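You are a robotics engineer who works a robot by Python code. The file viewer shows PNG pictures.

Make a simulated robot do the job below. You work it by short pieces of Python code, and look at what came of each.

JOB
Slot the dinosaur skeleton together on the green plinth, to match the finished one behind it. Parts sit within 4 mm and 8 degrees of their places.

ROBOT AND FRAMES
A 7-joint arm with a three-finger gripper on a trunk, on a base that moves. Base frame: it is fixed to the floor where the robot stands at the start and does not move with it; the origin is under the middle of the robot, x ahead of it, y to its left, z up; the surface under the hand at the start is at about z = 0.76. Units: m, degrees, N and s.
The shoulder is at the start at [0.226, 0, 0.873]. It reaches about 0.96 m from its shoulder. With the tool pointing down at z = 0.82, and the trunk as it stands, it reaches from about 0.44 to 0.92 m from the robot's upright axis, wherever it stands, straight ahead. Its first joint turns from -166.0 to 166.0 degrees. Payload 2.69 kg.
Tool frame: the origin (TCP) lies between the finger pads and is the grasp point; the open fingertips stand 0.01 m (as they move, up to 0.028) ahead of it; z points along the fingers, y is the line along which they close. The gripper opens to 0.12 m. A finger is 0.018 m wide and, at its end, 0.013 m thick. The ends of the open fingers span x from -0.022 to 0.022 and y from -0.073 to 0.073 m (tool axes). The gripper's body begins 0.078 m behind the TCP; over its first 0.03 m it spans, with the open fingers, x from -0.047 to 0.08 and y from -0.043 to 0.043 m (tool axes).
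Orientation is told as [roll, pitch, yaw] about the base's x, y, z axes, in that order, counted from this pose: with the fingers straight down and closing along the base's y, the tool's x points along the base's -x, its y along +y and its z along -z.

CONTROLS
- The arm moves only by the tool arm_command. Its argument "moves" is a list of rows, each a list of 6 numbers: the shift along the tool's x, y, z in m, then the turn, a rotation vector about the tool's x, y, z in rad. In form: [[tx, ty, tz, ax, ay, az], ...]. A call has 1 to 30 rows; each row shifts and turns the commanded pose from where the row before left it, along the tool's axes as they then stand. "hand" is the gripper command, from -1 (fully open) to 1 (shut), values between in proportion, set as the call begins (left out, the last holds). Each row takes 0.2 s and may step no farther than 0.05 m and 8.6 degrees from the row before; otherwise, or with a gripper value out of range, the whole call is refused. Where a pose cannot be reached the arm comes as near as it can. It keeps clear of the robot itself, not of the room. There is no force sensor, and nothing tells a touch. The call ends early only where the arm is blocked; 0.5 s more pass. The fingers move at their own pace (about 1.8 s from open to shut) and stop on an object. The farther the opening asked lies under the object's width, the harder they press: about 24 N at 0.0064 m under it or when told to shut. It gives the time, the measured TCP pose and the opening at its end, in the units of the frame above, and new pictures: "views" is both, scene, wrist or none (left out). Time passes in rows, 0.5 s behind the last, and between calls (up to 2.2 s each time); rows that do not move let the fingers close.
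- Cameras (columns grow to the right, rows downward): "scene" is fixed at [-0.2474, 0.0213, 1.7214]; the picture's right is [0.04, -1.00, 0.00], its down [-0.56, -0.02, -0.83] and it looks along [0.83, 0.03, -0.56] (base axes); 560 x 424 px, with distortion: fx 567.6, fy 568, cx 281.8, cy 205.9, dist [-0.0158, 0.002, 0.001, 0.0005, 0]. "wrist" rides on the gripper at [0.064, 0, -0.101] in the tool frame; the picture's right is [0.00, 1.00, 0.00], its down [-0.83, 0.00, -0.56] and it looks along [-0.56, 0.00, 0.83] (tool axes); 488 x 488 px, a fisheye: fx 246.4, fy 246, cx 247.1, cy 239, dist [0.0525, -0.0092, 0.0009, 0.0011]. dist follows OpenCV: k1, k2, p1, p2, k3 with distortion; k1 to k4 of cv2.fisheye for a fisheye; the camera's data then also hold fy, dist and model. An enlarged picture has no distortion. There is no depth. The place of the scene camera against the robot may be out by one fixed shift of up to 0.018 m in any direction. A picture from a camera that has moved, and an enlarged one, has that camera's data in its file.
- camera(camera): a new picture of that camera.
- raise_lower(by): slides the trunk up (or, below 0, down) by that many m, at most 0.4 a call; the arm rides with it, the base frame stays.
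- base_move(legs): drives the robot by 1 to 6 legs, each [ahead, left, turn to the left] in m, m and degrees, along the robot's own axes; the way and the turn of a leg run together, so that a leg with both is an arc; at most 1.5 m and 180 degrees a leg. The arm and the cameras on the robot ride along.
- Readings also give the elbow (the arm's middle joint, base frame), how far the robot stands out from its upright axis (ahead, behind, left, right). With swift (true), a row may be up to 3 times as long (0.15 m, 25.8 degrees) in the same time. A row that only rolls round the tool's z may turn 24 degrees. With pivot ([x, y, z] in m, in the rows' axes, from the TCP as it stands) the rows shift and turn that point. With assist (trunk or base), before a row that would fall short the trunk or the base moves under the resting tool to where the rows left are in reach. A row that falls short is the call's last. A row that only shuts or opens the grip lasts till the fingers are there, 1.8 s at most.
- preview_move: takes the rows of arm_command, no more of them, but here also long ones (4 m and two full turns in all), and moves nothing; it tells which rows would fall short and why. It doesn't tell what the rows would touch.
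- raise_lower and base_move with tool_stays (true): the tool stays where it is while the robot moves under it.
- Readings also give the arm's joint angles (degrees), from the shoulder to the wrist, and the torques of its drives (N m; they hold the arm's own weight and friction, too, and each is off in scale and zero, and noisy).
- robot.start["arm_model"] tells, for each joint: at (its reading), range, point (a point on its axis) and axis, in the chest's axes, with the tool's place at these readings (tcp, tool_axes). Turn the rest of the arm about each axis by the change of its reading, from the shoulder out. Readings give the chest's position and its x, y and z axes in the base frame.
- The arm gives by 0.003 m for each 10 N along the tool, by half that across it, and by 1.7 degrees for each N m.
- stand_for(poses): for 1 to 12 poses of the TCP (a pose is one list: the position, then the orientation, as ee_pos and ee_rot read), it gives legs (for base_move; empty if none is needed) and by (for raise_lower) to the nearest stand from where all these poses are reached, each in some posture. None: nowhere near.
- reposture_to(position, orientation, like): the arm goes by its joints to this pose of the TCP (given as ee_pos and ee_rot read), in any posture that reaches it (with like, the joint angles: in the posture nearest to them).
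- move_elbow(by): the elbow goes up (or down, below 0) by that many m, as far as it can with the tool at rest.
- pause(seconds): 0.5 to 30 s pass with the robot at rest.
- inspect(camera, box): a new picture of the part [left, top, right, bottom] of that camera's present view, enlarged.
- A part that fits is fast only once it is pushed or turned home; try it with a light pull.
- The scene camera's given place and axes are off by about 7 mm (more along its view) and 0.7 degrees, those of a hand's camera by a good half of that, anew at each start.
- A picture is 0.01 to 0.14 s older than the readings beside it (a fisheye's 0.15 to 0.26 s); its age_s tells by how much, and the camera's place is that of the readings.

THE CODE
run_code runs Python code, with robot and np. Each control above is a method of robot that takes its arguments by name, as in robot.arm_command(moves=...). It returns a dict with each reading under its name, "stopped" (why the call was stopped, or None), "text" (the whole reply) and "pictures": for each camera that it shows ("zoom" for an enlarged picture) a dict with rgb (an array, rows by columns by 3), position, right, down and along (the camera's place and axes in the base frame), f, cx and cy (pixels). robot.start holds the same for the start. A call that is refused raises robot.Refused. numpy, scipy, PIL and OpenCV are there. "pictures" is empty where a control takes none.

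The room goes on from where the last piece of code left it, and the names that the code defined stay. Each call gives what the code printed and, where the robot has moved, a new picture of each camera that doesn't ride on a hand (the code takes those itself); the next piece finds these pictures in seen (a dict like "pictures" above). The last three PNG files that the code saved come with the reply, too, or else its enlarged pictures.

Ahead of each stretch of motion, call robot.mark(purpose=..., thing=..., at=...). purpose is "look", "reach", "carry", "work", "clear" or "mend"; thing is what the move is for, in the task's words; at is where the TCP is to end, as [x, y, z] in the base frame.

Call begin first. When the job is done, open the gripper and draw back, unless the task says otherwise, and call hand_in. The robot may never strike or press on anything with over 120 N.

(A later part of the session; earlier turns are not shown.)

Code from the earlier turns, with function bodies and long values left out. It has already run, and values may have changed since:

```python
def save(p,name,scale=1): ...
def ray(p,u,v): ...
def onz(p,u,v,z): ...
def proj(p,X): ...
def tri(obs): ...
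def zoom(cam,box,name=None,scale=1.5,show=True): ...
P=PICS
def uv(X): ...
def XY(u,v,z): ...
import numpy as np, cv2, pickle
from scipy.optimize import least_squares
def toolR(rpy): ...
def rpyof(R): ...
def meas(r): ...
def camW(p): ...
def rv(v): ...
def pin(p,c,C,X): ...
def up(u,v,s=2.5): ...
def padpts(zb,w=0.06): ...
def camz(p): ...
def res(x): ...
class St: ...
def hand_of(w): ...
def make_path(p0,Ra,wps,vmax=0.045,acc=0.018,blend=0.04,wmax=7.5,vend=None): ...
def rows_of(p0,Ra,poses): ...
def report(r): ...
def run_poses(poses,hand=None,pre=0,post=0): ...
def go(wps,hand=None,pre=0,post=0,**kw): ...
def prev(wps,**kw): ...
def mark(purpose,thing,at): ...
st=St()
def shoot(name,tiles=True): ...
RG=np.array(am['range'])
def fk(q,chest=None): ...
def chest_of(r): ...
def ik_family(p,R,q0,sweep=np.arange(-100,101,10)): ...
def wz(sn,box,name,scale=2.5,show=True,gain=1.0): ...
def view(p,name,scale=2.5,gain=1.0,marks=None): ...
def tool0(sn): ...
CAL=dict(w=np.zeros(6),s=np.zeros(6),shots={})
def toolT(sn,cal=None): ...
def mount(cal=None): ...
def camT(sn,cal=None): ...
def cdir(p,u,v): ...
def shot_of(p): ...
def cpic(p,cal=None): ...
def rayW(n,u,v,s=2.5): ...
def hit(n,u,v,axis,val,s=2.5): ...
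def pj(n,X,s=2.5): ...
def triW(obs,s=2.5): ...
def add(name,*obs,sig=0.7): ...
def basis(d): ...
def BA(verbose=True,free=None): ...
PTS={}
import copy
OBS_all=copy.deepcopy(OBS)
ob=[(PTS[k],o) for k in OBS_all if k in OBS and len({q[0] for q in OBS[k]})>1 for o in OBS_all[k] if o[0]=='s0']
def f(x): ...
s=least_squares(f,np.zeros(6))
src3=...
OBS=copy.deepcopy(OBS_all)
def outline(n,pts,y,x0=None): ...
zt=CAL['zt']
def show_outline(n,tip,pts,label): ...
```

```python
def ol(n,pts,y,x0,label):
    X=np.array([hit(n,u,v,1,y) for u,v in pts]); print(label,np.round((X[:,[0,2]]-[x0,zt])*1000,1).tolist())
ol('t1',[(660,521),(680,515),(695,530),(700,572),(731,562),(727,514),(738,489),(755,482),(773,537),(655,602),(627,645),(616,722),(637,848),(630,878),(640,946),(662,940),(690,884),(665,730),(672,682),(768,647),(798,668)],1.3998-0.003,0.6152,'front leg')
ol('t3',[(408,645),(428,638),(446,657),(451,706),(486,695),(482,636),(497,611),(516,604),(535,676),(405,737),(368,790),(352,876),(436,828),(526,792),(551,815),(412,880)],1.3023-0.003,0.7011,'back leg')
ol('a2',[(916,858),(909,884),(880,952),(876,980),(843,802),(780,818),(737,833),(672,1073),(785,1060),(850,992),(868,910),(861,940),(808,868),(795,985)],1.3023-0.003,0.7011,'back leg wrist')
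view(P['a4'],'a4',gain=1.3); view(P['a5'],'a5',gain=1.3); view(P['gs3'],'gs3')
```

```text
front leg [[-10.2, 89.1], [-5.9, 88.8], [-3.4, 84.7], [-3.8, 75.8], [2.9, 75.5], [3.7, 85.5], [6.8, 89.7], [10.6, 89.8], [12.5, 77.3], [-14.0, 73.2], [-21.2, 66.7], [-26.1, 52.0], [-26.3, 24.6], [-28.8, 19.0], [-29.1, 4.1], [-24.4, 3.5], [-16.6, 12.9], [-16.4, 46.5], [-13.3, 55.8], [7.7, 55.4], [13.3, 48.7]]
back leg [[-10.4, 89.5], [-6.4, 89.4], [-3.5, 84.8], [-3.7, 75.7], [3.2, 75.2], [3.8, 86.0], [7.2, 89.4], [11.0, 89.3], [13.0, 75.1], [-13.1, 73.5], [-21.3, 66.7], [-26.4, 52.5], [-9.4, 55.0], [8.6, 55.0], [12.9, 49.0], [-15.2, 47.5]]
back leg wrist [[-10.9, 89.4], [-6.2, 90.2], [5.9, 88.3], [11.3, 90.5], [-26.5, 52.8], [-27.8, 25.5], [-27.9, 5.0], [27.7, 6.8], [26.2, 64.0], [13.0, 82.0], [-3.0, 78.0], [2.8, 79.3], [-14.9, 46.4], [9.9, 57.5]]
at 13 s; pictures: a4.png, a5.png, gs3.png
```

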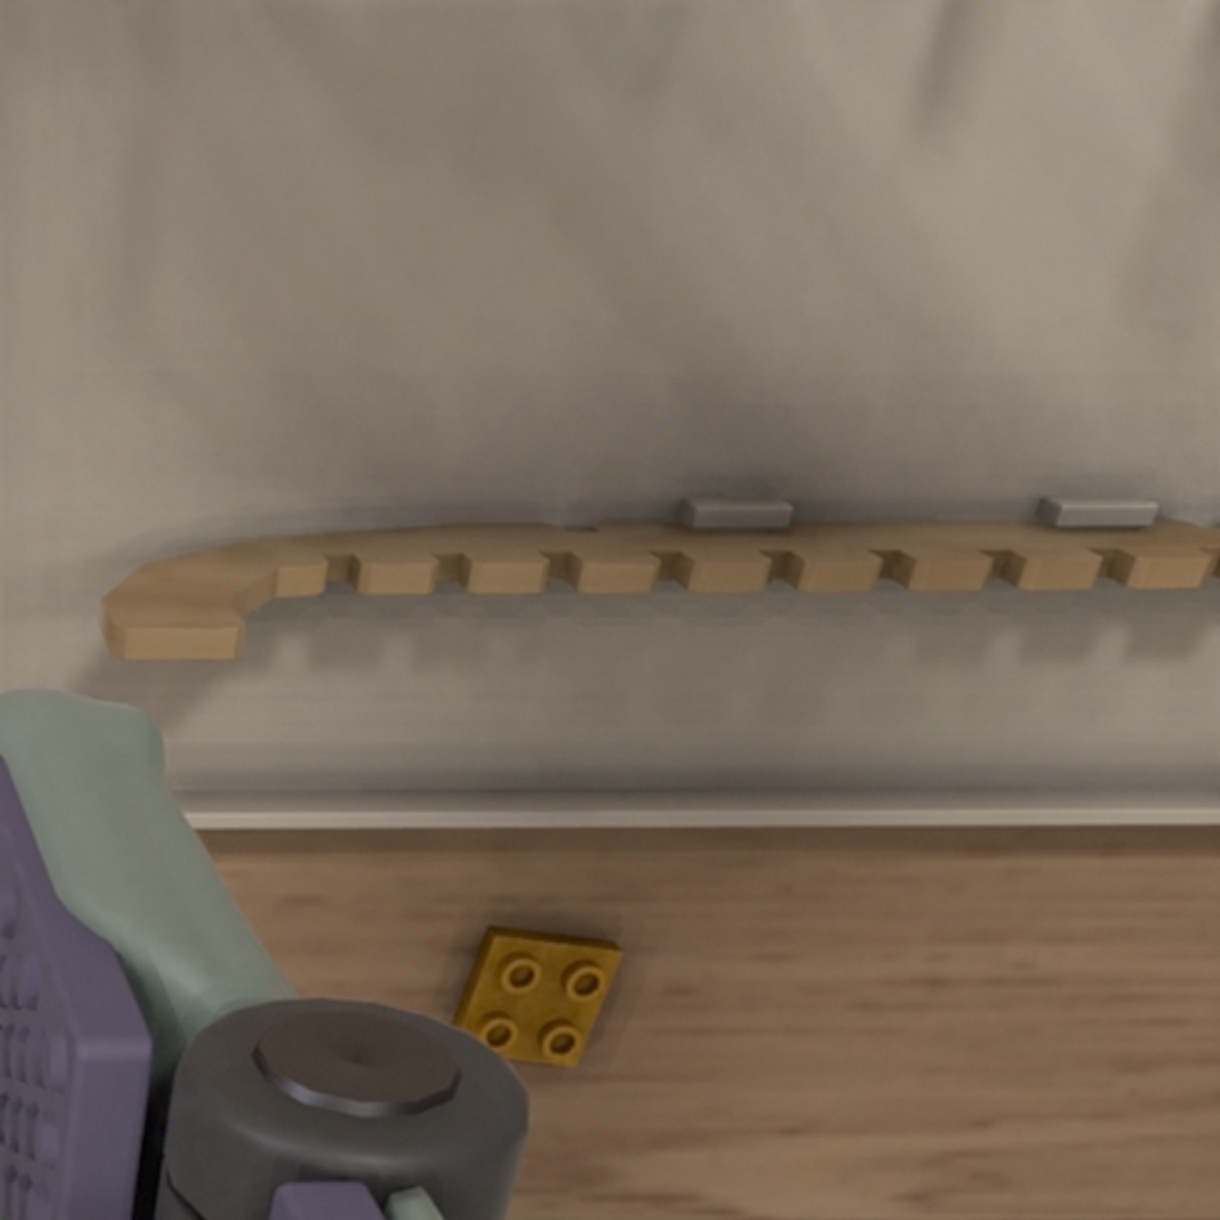

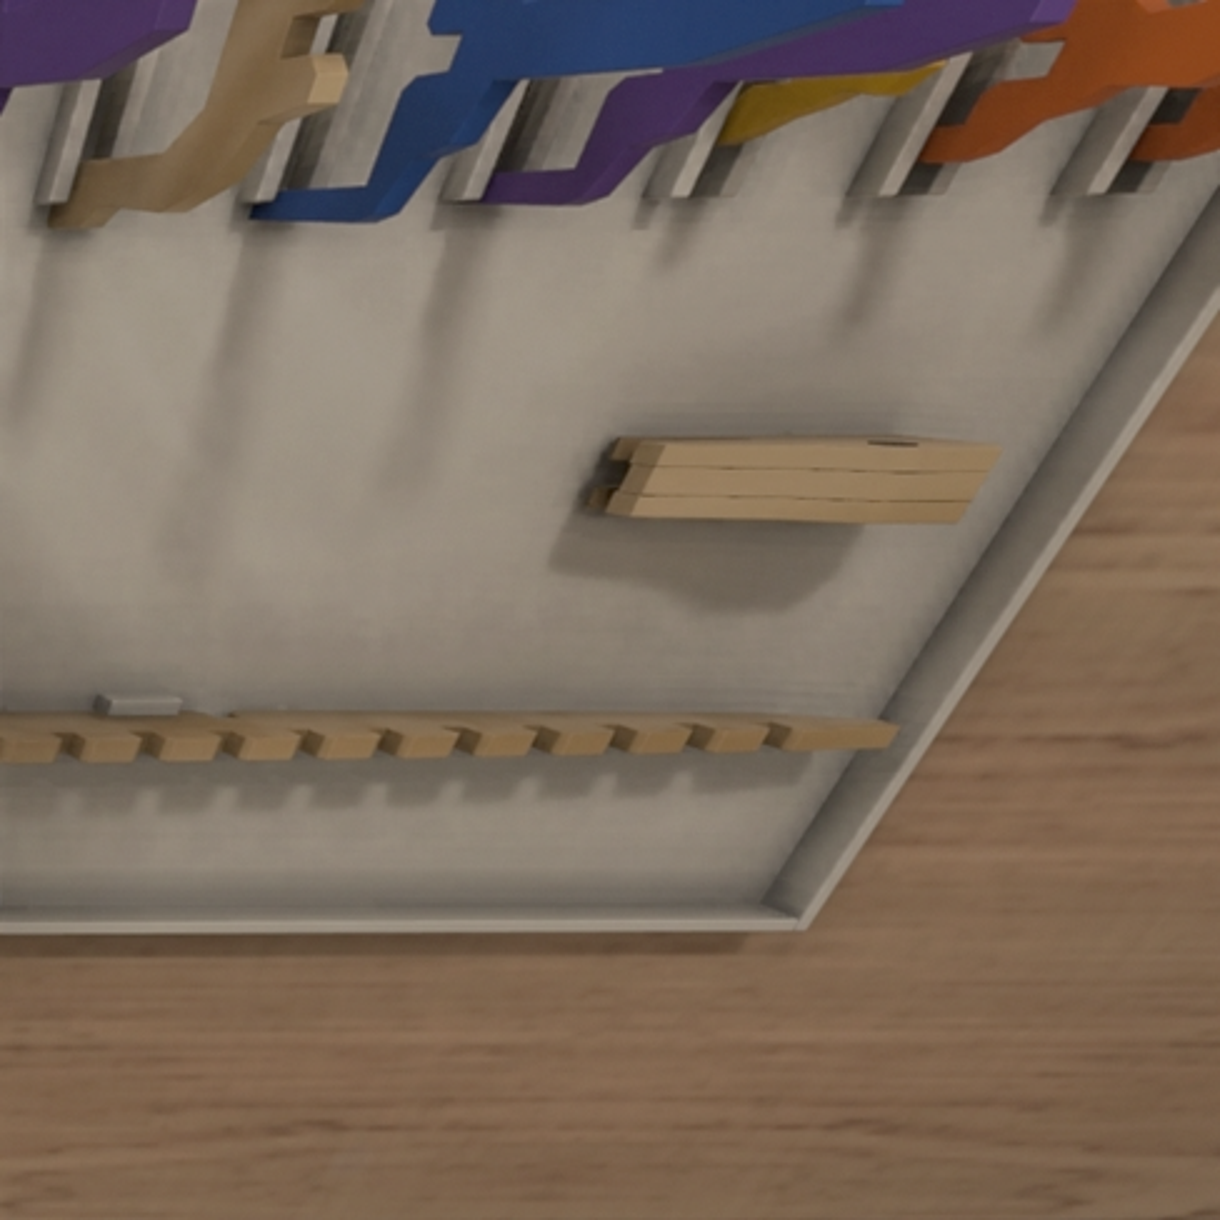

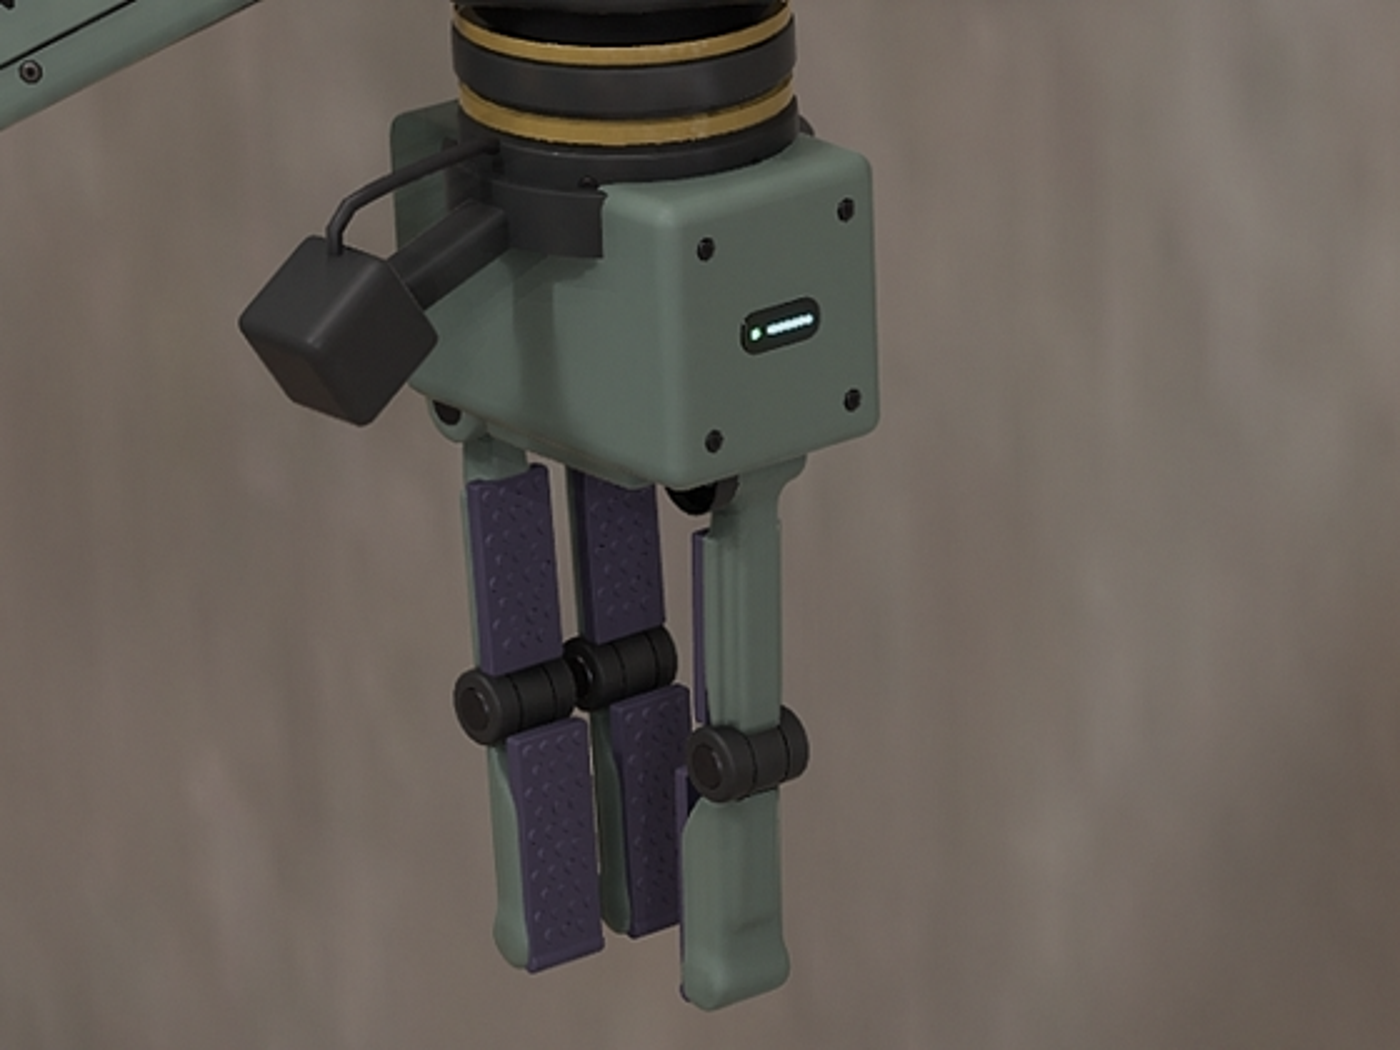

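```python
def tool_hit(n,sn,u,v,axis,val,s=2.5):
    o,d=rayW(n,u,v,s); t,R=toolT(sn); o=R.T@(o-t); d=R.T@d; return o+d*(val-o[axis])/d[axis]
for px in [(530,972),(603,950),(632,937),(507,738),(583,720)]: print('28mm',tool_hit('gs3','s2',*px,1,0.014))
for px in [(403,769),(473,744),(503,729),(574,708),(398,540)]: print('120mm',tool_hit('gs','s1',*px,1,0.06))
print('knuckle',tool_hit('gs3','s2',475,707,0,0.024),tool_hit('gs','s1',352,502,0,0.024),'pivot',tool_hit('gs3','s2',447,412,0,0.024),tool_hit('gs','s1',491,371,0,0.024))
print('cam low',tool_hit('gs3','s2',365,425,1,-0.013))
def segd(a,b):
    s=np.linspace(0,1,40)[:,None]; X=a+(b-a)*s
    A=np.array([0.585,0.757]); B=np.array([0.736,1.022]); t=np.clip(((X[:,[0,2]]-A)@(B-A))/((B-A)@(B-A)),0,1)
    Q=A+t[:,None]*(B-A); dy=np.maximum(np.maximum(0.645-X[:,1],X[:,1]-1.053),0)
    return np.sqrt(((X[:,[0,2]]-Q)**2).sum(1)+dy**2).min()
def ik_j2(p,R,j2,g=None):
    az=-np.degrees(np.arctan2(p[1]-1.0,p[0]-0.345))
    g=np.array([az-45,j2,95,80,65,85,0]) if g is None else g
    def f(q):
        t,Rt,_=fk(q); return np.r_[(t-p)*10,(Rt-R).ravel(),(q[1]-j2)*0.01]
    s=least_squares(f,g); q=s.x; q[6]=(q[6]+180)%360-180
    return q,s.cost
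Y180=toolR([0,0,180]); Y90=toolR([0,0,90])
for name,p in dict(YR=(0.616,1.154,0.823),YRup=(0.616,1.154,1.0),BR=(0.70,1.155,0.89),leg=(0.70,1.30,0.845),OL=(0.614,1.546,0.833),OL2=(0.70,1.547,0.833),spine=(0.85,1.33,0.80),leg1=(0.87,0.758,0.85),leg2=(0.87,0.89,0.85),rib1=(0.87,0.703,0.895),rib16=(0.87,1.033,0.885),up=(0.87,0.82,1.05),sk=(0.87,0.65,0.92)).items():
    print(name,p)
    for j2 in (100,110,120):
        q,c=ik_j2(np.array(p),Y180,j2); pts=fk(q)[2]
        print('    ',q.round(0),'ok' if c<1e-6 and np.all(q>=RG[:,0]) and np.all(q<=RG[:,1]) else 'NO',pts[3].round(2),'card dist upper/fore',segd(pts[1],pts[3]).round(3),segd(pts[3],pts[5]).round(3))
```

```text
28mm [0.0241 0.014  0.0284]
28mm [0.0055 0.014  0.0292]
28mm [-0.002   0.014   0.0286]
28mm [ 0.0263  0.014  -0.0203]
28mm [ 0.0073  0.014  -0.0189]
120mm [0.0215 0.06   0.0102]
120mm [0.0035 0.06   0.0105]
120mm [-0.0043  0.06    0.0098]
120mm [-0.023   0.06    0.0111]
120mm [ 0.0207  0.06   -0.0375]
knuckle [ 0.024   0.0264 -0.0226] [ 0.024   0.0695 -0.0433] pivot [ 0.024   0.0292 -0.0805] [ 0.024   0.0271 -0.0821]
cam low [ 0.0756 -0.013  -0.1008]
YR (0.616, 1.154, 0.823)
     [-102.  100.   87.  140.   81.   85.  -40.] ok [0.32 1.36 1.09] card dist upper/fore 0.339 0.159
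     [-102.  110.   90.  140.   77.   75.  -38.] ok [0.32 1.34 1.15] card dist upper/fore 0.339 0.159
     [-102.  120.   94.  140.   72.   65.  -35.] ok [0.33 1.32 1.2 ] card dist upper/fore 0.339 0.159
YRup (0.616, 1.154, 1.0)
     [-96. 100.  56. 129.  60. 108. -42.] ok [0.35 1.36 1.1 ] card dist upper/fore 0.339 0.265
     [-103.  110.   60.  129.   56.   99.  -36.] ok [0.31 1.34 1.16] card dist upper/fore 0.339 0.265
     [-109.  120.   63.  129.   51.   89.  -29.] ok [0.29 1.3  1.22] card dist upper/fore 0.339 0.265
BR (0.7, 1.155, 0.89)
     [-88. 100.  78. 124.  75.  94. -39.] ok [0.4  1.35 1.09] card dist upper/fore 0.337 0.15
     [-90. 110.  83. 124.  70.  84. -36.] ok [0.39 1.34 1.15] card dist upper/fore 0.339 0.15
     [-91. 120.  88. 124.  64.  75. -32.] ok [0.38 1.31 1.2 ] card dist upper/fore 0.339 0.15
leg (0.7, 1.3, 0.845)
     [-98. 100.  88. 111.  80.  88. -15.] ok [0.34 1.36 1.09] card dist upper/fore 0.339 0.256
     [-98. 110.  95. 111.  73.  78. -13.] ok [0.35 1.35 1.14] card dist upper/fore 0.339 0.256
     [-96. 120. 103. 111.  65.  69.  -9.] ok [0.36 1.32 1.2 ] card dist upper/fore 0.339 0.256
OL (0.614, 1.546, 0.833)
     [-104.  100.   96.   77.   79.   87.   26.] ok [0.3  1.36 1.08] card dist upper/fore 0.339 0.48
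     [-102.  110.  109.   77.   66.   77.   29.] ok [0.32 1.35 1.13] card dist upper/fore 0.339 0.479
     [-96. 120. 126.  77.  50.  68.  35.] ok [0.35 1.33 1.18] card dist upper/fore 0.339 0.47
OL2 (0.7, 1.547, 0.833)
     [-90. 100.  99.  63.  77.  87.  26.] ok [0.39 1.36 1.08] card dist upper/fore 0.337 0.437
     [-87. 110. 116.  63.  60.  77.  30.] ok [0.41 1.34 1.13] card dist upper/fore 0.339 0.434
     [-78. 120. 141.  63.  36.  68.  39.] ok [0.45 1.31 1.18] card dist upper/fore 0.337 0.413
spine (0.85, 1.33, 0.8)
     [-73. 100. 100.  79.  78.  82.  -6.] ok [0.49 1.33 1.08] card dist upper/fore 0.311 0.279
     [-70. 110. 114.  79.  65.  72.  -2.] ok [0.5  1.31 1.13] card dist upper/fore 0.315 0.275
     [-63. 120. 131.  79.  47.  62.   5.] ok [0.52 1.28 1.18] card dist upper/fore 0.313 0.266
leg1 (0.87, 0.758, 0.85)
     [-19. 100.  92.  84.  80.  89. -67.] ok [0.7  1.08 1.08] card dist upper/fore 0.077 0.062
     [-17. 110. 103.  84.  68.  80. -64.] ok [0.68 1.06 1.14] card dist upper/fore 0.128 0.098
     [-13. 120. 117.  84.  55.  70. -59.] ok [0.67 1.04 1.19] card dist upper/fore 0.18 0.117
leg2 (0.87, 0.89, 0.85)
     [-37. 100.  90.  95.  80.  89. -59.] ok [0.66 1.18 1.09] card dist upper/fore 0.164 0.064
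     [-36. 110. 100.  95.  71.  79. -57.] ok [0.65 1.17 1.14] card dist upper/fore 0.188 0.094
     [-33. 120. 110.  95.  60.  70. -52.] ok [0.63 1.14 1.19] card dist upper/fore 0.215 0.113
rib1 (0.87, 0.703, 0.895)
     [-10. 100.  86.  75.  81.  96. -68.] ok [0.7  1.02 1.09] card dist upper/fore 0.074 0.072
     [ -9. 110. 100.  75.  68.  86. -65.] ok [0.69 1.02 1.14] card dist upper/fore 0.127 0.116
     [ -6. 120. 115.  75.  54.  77. -60.] ok [0.67 1.   1.19] card dist upper/fore 0.181 0.142
rib16 (0.87, 1.033, 0.885)
     [-54. 100.  85.  96.  79.  94. -45.] ok [0.59 1.26 1.09] card dist upper/fore 0.249 0.112
     [-54. 110.  94.  96.  70.  84. -42.] ok [0.58 1.25 1.14] card dist upper/fore 0.267 0.124
     [-52. 120. 103.  96.  61.  75. -38.] ok [0.57 1.23 1.2 ] card dist upper/fore 0.281 0.134
up (0.87, 0.82, 1.05)
     [-18. 100.  61.  75.  87. 120. -62.] NO [0.69 1.08 1.1 ] card dist upper/fore 0.094 0.094
     [-23. 110.  74.  75.  74. 110. -60.] ok [0.67 1.09 1.15] card dist upper/fore 0.153 0.152
     [-25. 120.  87.  75.  61. 100. -56.] ok [0.65 1.09 1.2 ] card dist upper/fore 0.205 0.202
sk (0.87, 0.65, 0.92)
     [ -1. 100.  84.  65.  84. 100. -67.] ok [0.7  0.96 1.09] card dist upper/fore 0.076 0.076
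     [ -0. 110.  99.  65.  68.  90. -65.] ok [0.69 0.96 1.14] card dist upper/fore 0.128 0.122
     [  3. 120. 118.  65.  51.  81. -59.] ok [0.66 0.94 1.19] card dist upper/fore 0.181 0.153
at 13 s; pictures: none, as the robot has not moved
```

```python
def sync(sn=None):
    if sn: t,R=toolT(sn)
    else: t,R=meas(st.r)
    st.p,st.R=t.copy(),R.copy()
sync('s2')
TY=0.4
YT=toolR([0,0,180+TY])
wps=[((0.745,1.205,1.035),Y90,0.1),((0.7011,1.3023,0.95),YT)]
prev(wps,wmax=8.3,acc=0.025)
mark('reach','first leg pair',(0.7011,1.3023,0.841))
r=go(wps,wmax=8.3,acc=0.025)
d=shoot('s3',tiles=False); save(d['full'],'w.png',2.5); d['full']['shot']='s3'; P['s3']=d['full']
```

```text
24 every row is in reach
t 18.0 meas [0.7014 1.3031 0.9497] [   0.1   -0.1 -179.7] | cmd [0.7011 1.3023 0.95  ] [   0.     0.  -179.6] | grip 0.0282 stopped None
   q [-98.1, 110.3, 80.5, 105.4, 67.7, 93.3, -11.5] elbow [0.344 1.342 1.153] trunk [-0.599, 0.014] tau [0.01, 14.12, -10.14, -4.22, 0.08, -0.03, 0.08]
   EXTRA {"joints allow a turn about the tool's z of": [190.0, -20.0]}
at 18 s; pictures: scene, w.png
```

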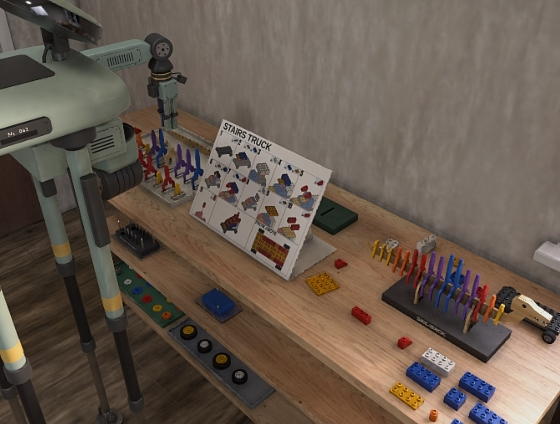

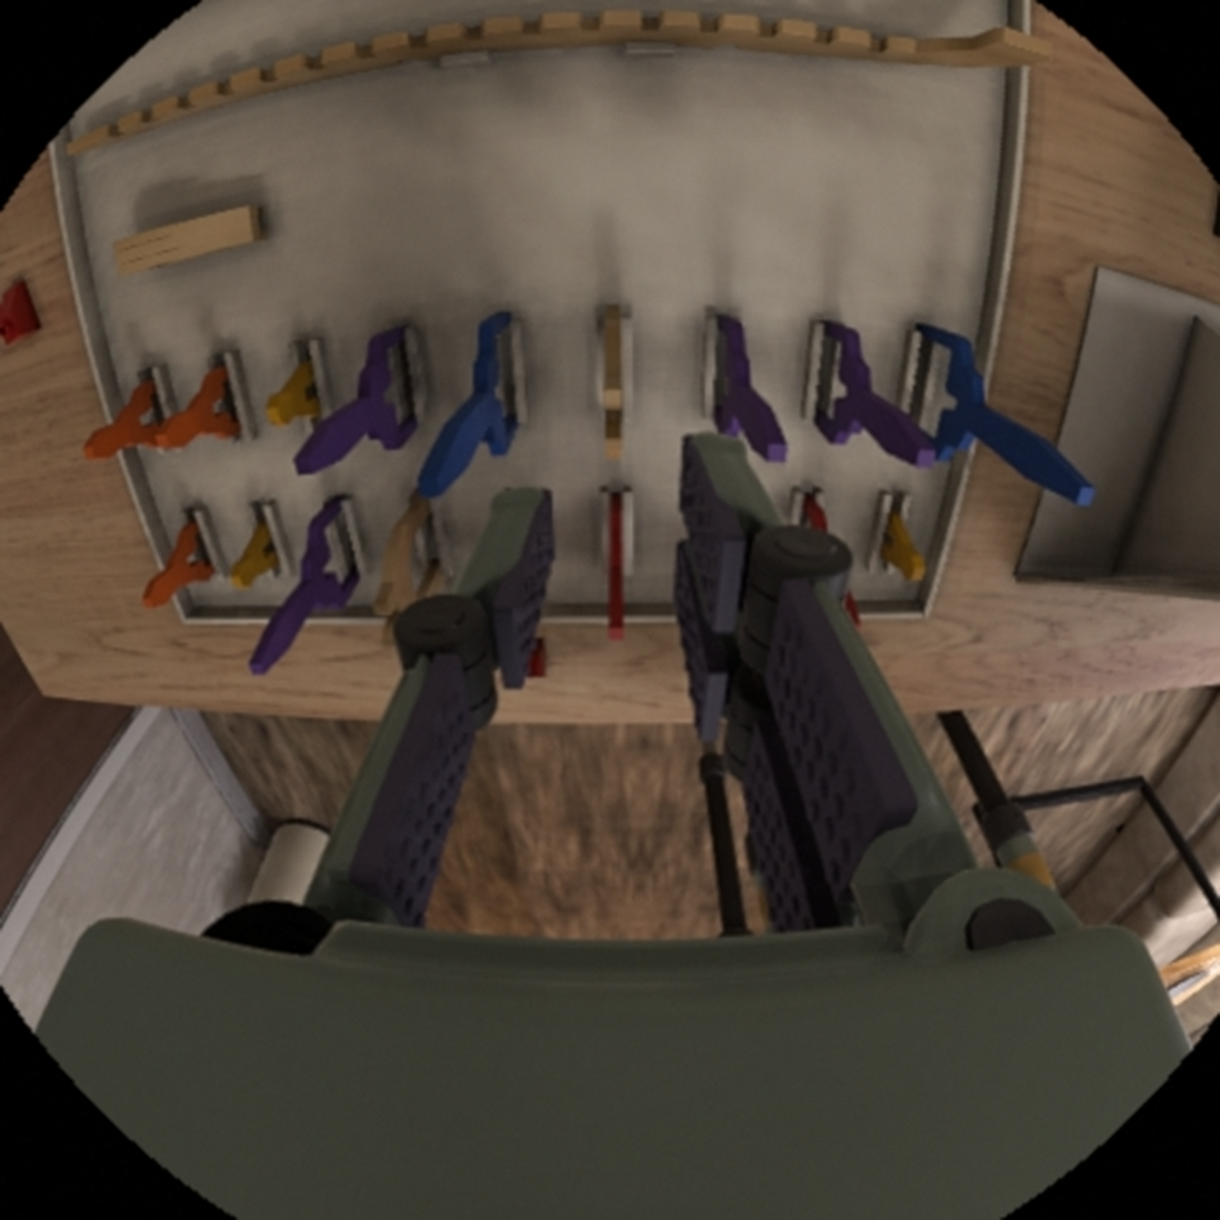

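```python
wz('s3',[20,120,190,280],'c1',gain=1.3)
wz('s3',[160,110,330,270],'c2',gain=1.3)
wz('s3',[290,100,450,260],'c3',gain=1.3)
wz('s3',[20,10,150,125],'c4',show=False)
wz('s3',[130,0,260,60],'c5',show=False)
wz('s3',[240,0,340,50],'c6',show=False)
wz('s3',[330,0,430,60],'c7',show=False)
a=zoom('scene',[120,70,214,140],'gs4',show=False)
prev([((0.7011,1.3023,0.841),None),((0.7011,1.3023,1.02),None),((0.87,1.1,1.02),None),((0.87,0.758,1.0),None),((0.87,0.758,0.85),None)])
```

```text
24 every row is in reach
at 18 s; pictures: scene, c1.png, c2.png, c3.png
```

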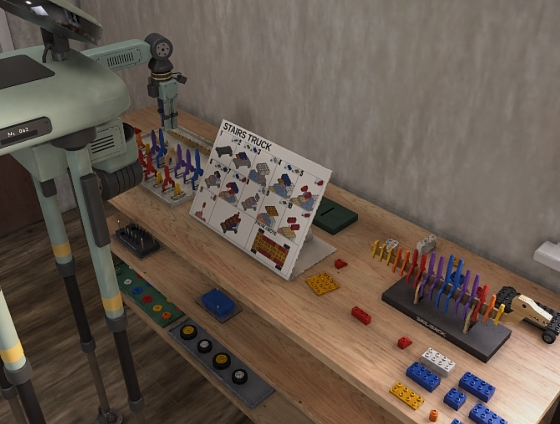

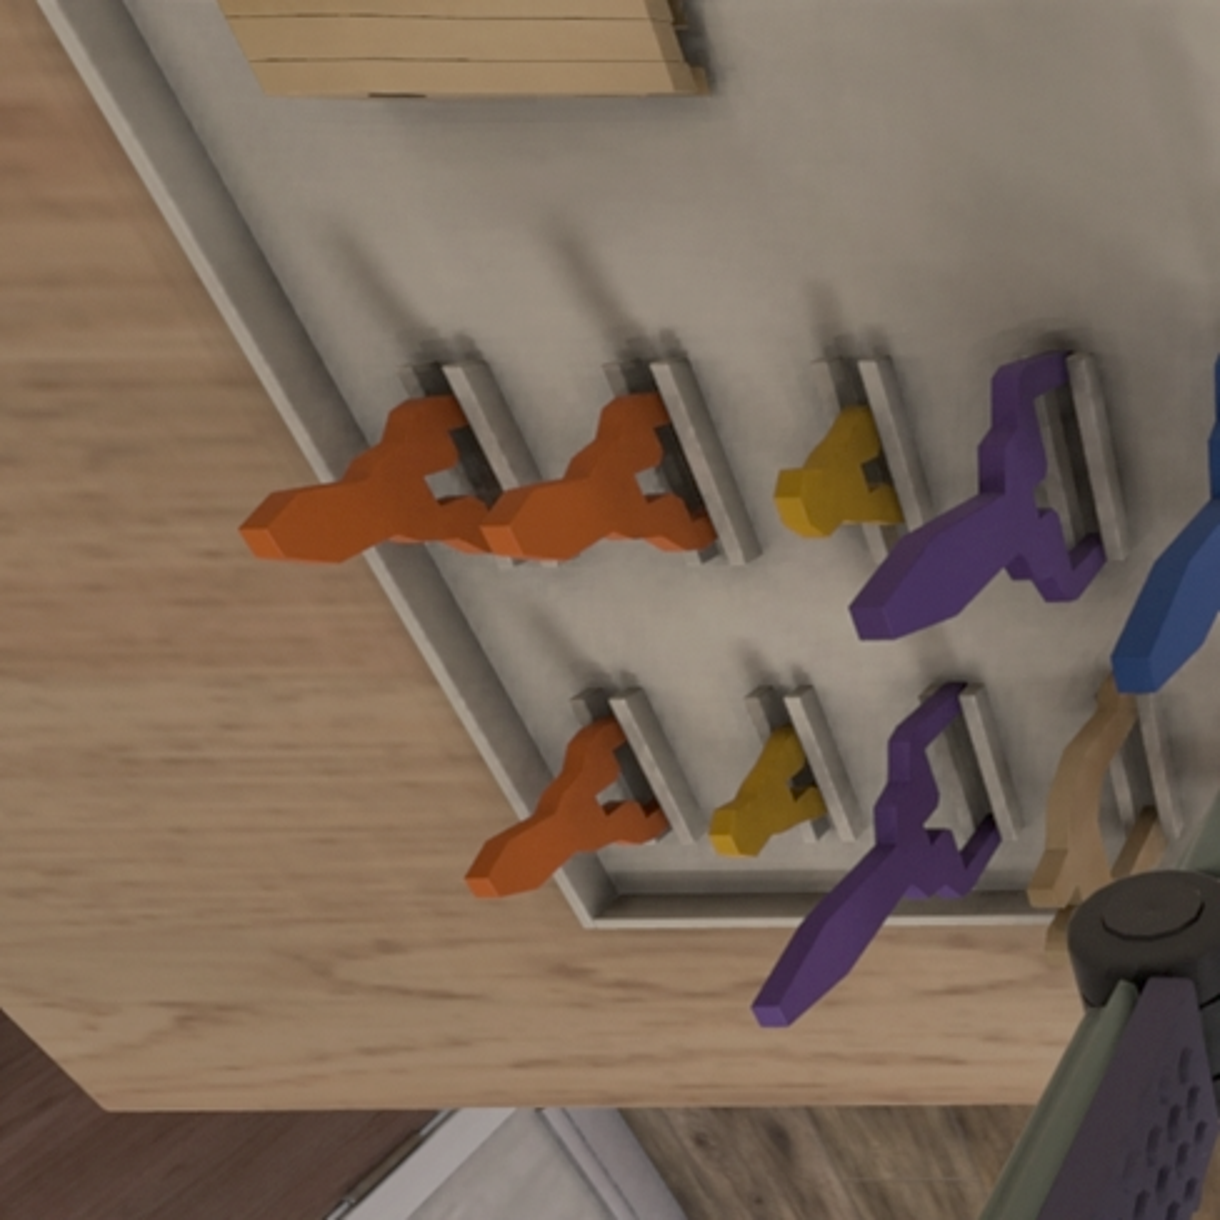

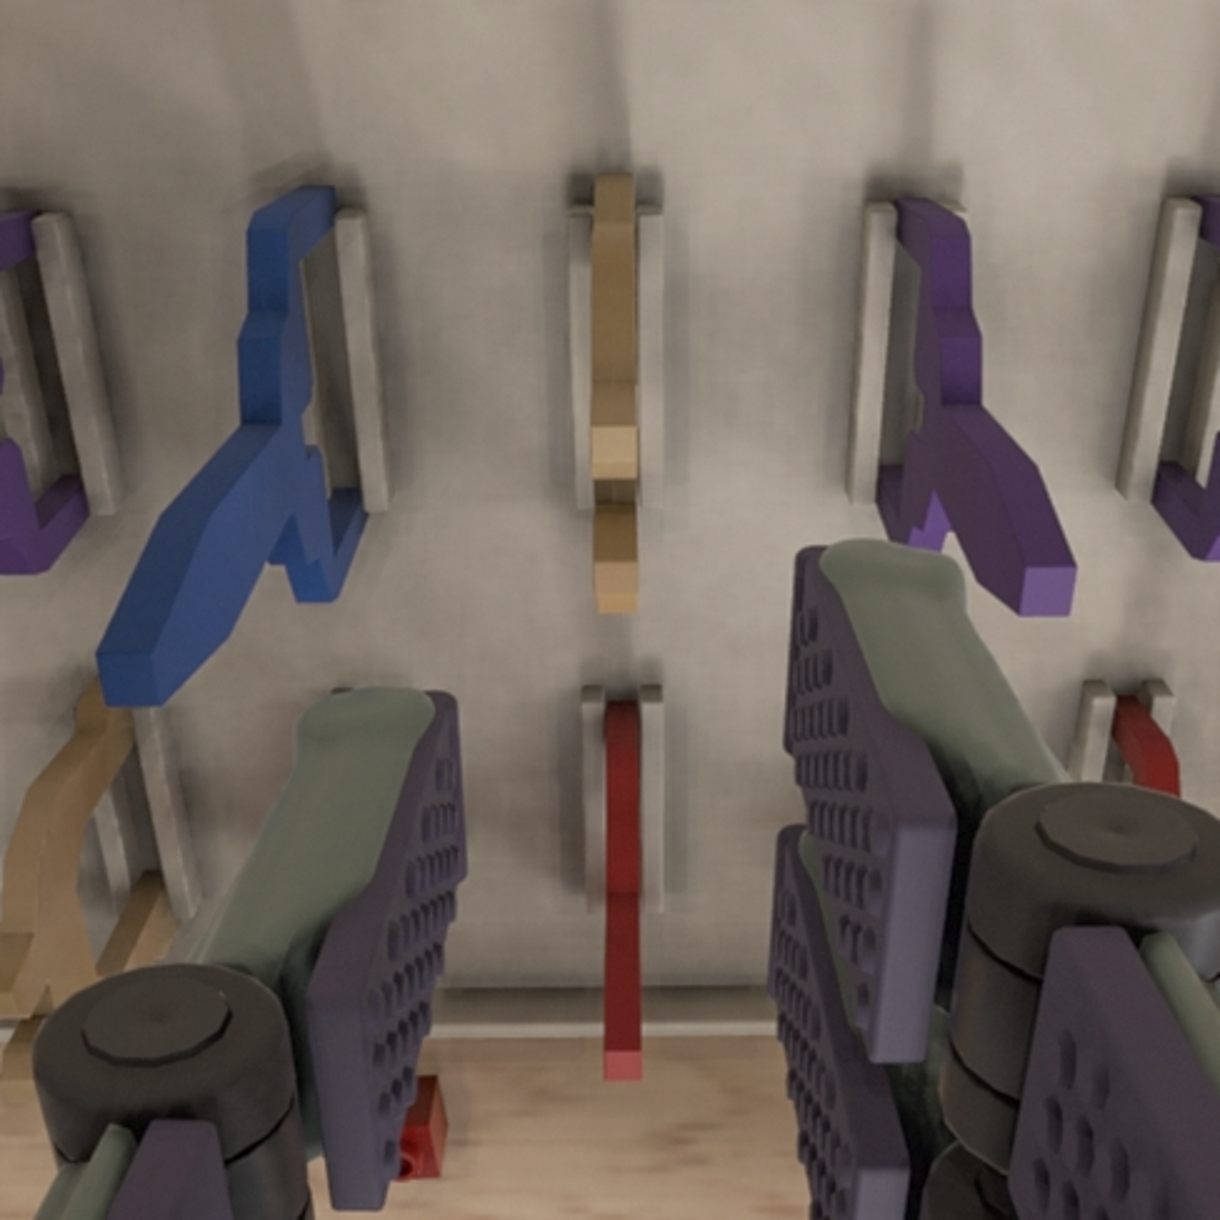

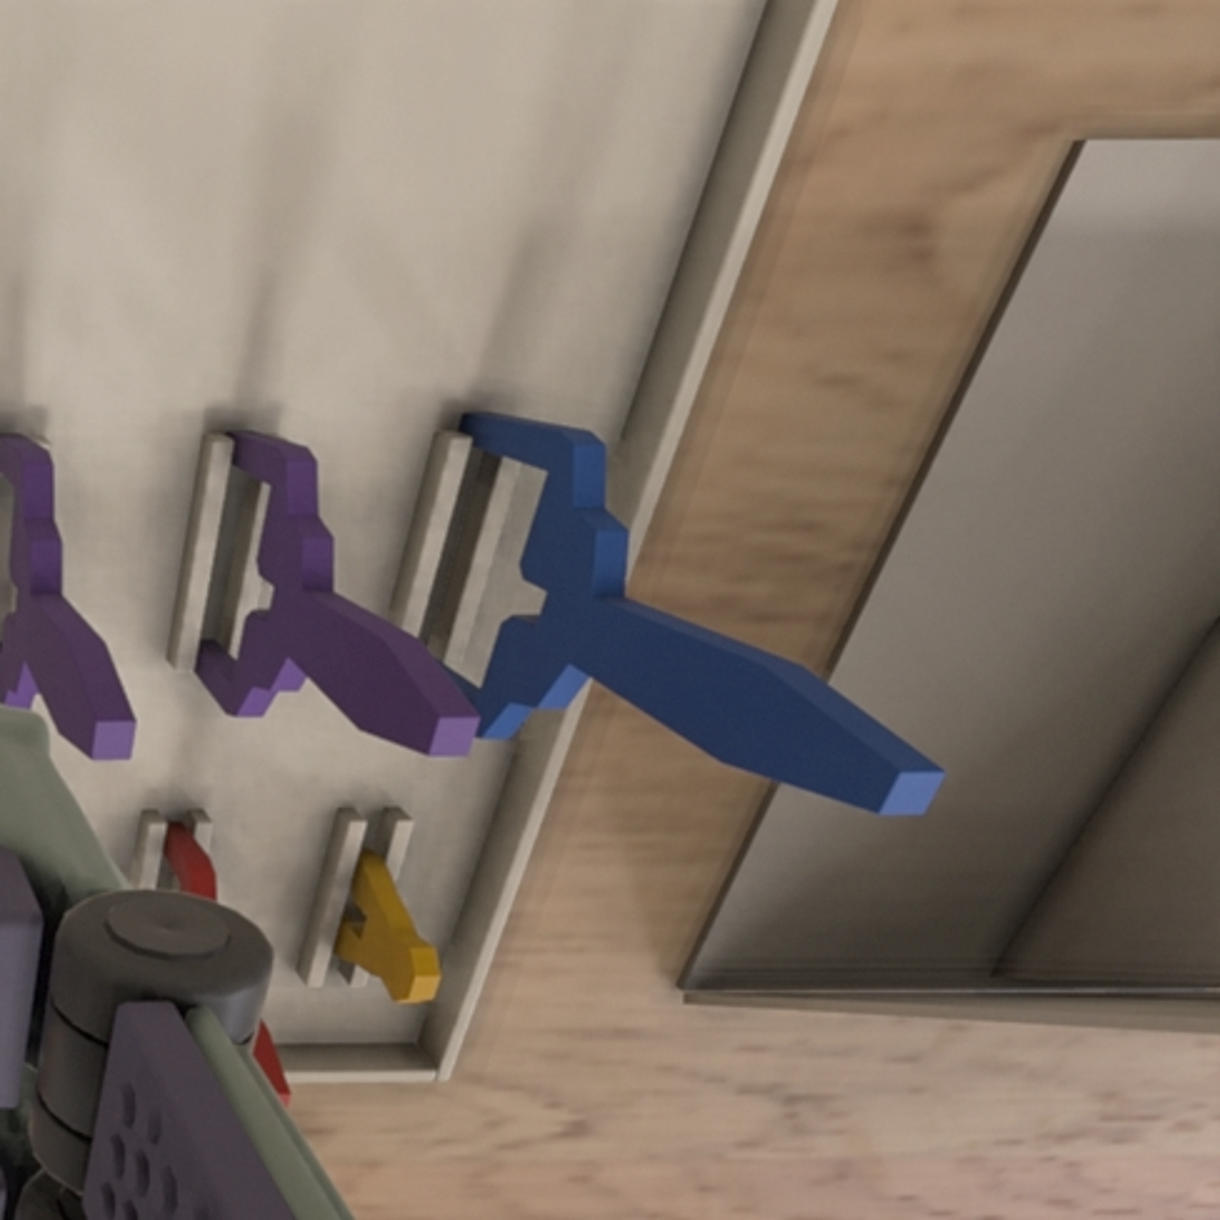

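```python
add('b8',('c1',261.5,543.5)); add('b7',('c1',499,542)); add('b5',('c1',869.5,623)); add('b4',('c1',1132.5,675),('c2',130,680))
add('f8',('c1',481,887.5)); add('f7',('c1',723,836)); add('f6',('c1',770,1016.5)); add('trFL',('c1',585,927))
add('b2',('c2',1048,590.5),('c3',113,739.5)); add('f3',('c2',622.5,1065.5)); add('b1',('c3',454,736)); add('b0',('c3',911.5,792.5)); add('f0',('c3',425,987)); add('trFR',('c3',451,1079))
add('b6',('c1',791,512),('t1',960,451),('t2',279,54))
BA()
for v in (426,450,478,563,594,611): print(v,hit('c2',615,v,2,CAL['zt']+0.0895))
print(hit('c2',596,175,2,CAL['zt']+0.019),hit('c2',632,175,2,CAL['zt']+0.019))
view(P['c4'],'c4',gain=1.3); view(P['c5'],'c5',gain=1.3); view(P['c7'],'c7',gain=1.3)
```

```text
BA n 43 obs 122 rms 0.64 zt 0.7572 +- 0.0012
 mount [0.5  1.13 4.02] [ 0.13 -0.11  0.1 ] sd [0.48 0.48 0.8 ] [0.07 0.09 0.09]
 scene [  4.2   9.5 -12.6] [ 0.48 -0.49  0.46]
   s0 [-0.28  0.21 -1.04] [-0.17  0.06  0.02]
   s1 [ 0.18 -0.06  0.06] [-0.   -0.04  0.03]
   s2 [-0.05  0.15  0.8 ] [0.   0.01 0.18]
   s3 [-0.06 -0.14 -0.31] [-0.04  0.05 -0.24]
   b0 [0.7034 1.1565 0.8983] [0.9 0.7 0.7]
   b1 [0.703  1.2056 0.8764] [0.3 0.3 0.3]
   b2 [0.7025 1.2547 0.8765] [0.5 0.8 0.2 0.3]
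   f1 [0.6179 1.2053 0.8524] [0. 0.]
   f0 [0.6183 1.1554 0.8085] [0.1 1.4 0.8]
   f2 [0.6174 1.2523 0.8091] [0.5 0.9]
   f3 [0.617  1.3028 0.8529] [0.9 1.1 0.7 0.4]
   f4 [0.6163 1.3518 0.8526] [0.2 0.3 0.7]
   f6 [0.6155 1.4491 0.8774] [0.4 0.9 0.5]
   f8 [0.6141 1.5472 0.8283] [0.3 0.7 0.3]
   f7 [0.6157 1.4992 0.808 ] [0.8 0.6 1.4]
   b4 [0.7014 1.3524 0.8992] [1.4 1.  0.9 0.4]
   b5 [0.7008 1.4016 0.8768] [0.5 0.7 0.7]
   b7 [0.6995 1.4991 0.8282] [0.7 0.5 1.3]
   b8 [0.6987 1.548  0.8283] [0.2 0.9 0.2]
   trFR [0.5673 1.1192 0.7746] [0.7 0.2 1.7]
   trFL [0.5626 1.5816 0.7749] [0.3 1.2 0.5]
   gFRt [0.8176 0.6878 0.7779] [0.1 0.2]
   gBRt [0.9268 0.6878 0.778 ] [0.  0.1]
   s1nr [0.8431 0.755  0.7781] [0.4 0.8]
   s1nl [0.8422 0.7647 0.7787] [0.2 0.3]
   s1fr [0.9015 0.7558 0.7779] [0.1 0.3]
   s1fl [0.9012 0.7648 0.7784] [0.  0.1]
   cardTL [0.7336 1.0538 1.0221] [0.3 0.3]
   m_blueT [0.7569 0.2978 0.9404] [0.1 0.2 0.3]
   m_blueH [0.7572 0.276  0.9408] [0.8 0.7 0.8]
   m_purT2 [0.7572 0.3421 0.9228] [0.1 0.1 0.8 0.1]
   m_purT1 [0.7571 0.3202 0.9237] [0.8 0.8 0.1 0.3]
   m_redT2 [0.7568 0.3863 0.9055] [0.4 0.5 0.2]
   m_redT1 [0.7572 0.3642 0.9061] [0.8 0.8 0.3]
   m_purH2 [0.7581 0.2545 0.924 ] [0.5 0.5 0.3]
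   m_purH1 [0.7579 0.2323 0.9243] [0.8 0.8 0.5]
   m_redH [0.7576 0.2099 0.9087] [0.2 0.3 0.4]
   m_orH [0.7578 0.188  0.8926] [0.3 0.3 0.4]
   m_yeH [0.7577 0.1661 0.8808] [0.3 0.3 0.1]
   m_ye16 [0.757  0.4968 0.871 ] [0.5 0.9]
   mFLt [0.7029 0.4282 0.7776] [0.6 0.1 1.7]
   mFRt [0.704  0.1481 0.7791] [0.2 0.7]
   m_eye [0.7493 0.122  0.9132] [0.2 0.2 0.1]
   b6 [0.7001 1.4504 0.8088] [1.  0.5 1. ]
426 [0.7126 1.3037 0.8467]
450 [0.7097 1.3037 0.8467]
478 [0.7061 1.3037 0.8467]
563 [0.6951 1.3037 0.8467]
594 [0.6908 1.3037 0.8467]
611 [0.6885 1.3037 0.8467]
[0.732  1.307  0.7762] [0.732  1.3014 0.7762]
at 18 s; pictures: c4.png, c5.png, c7.png
```

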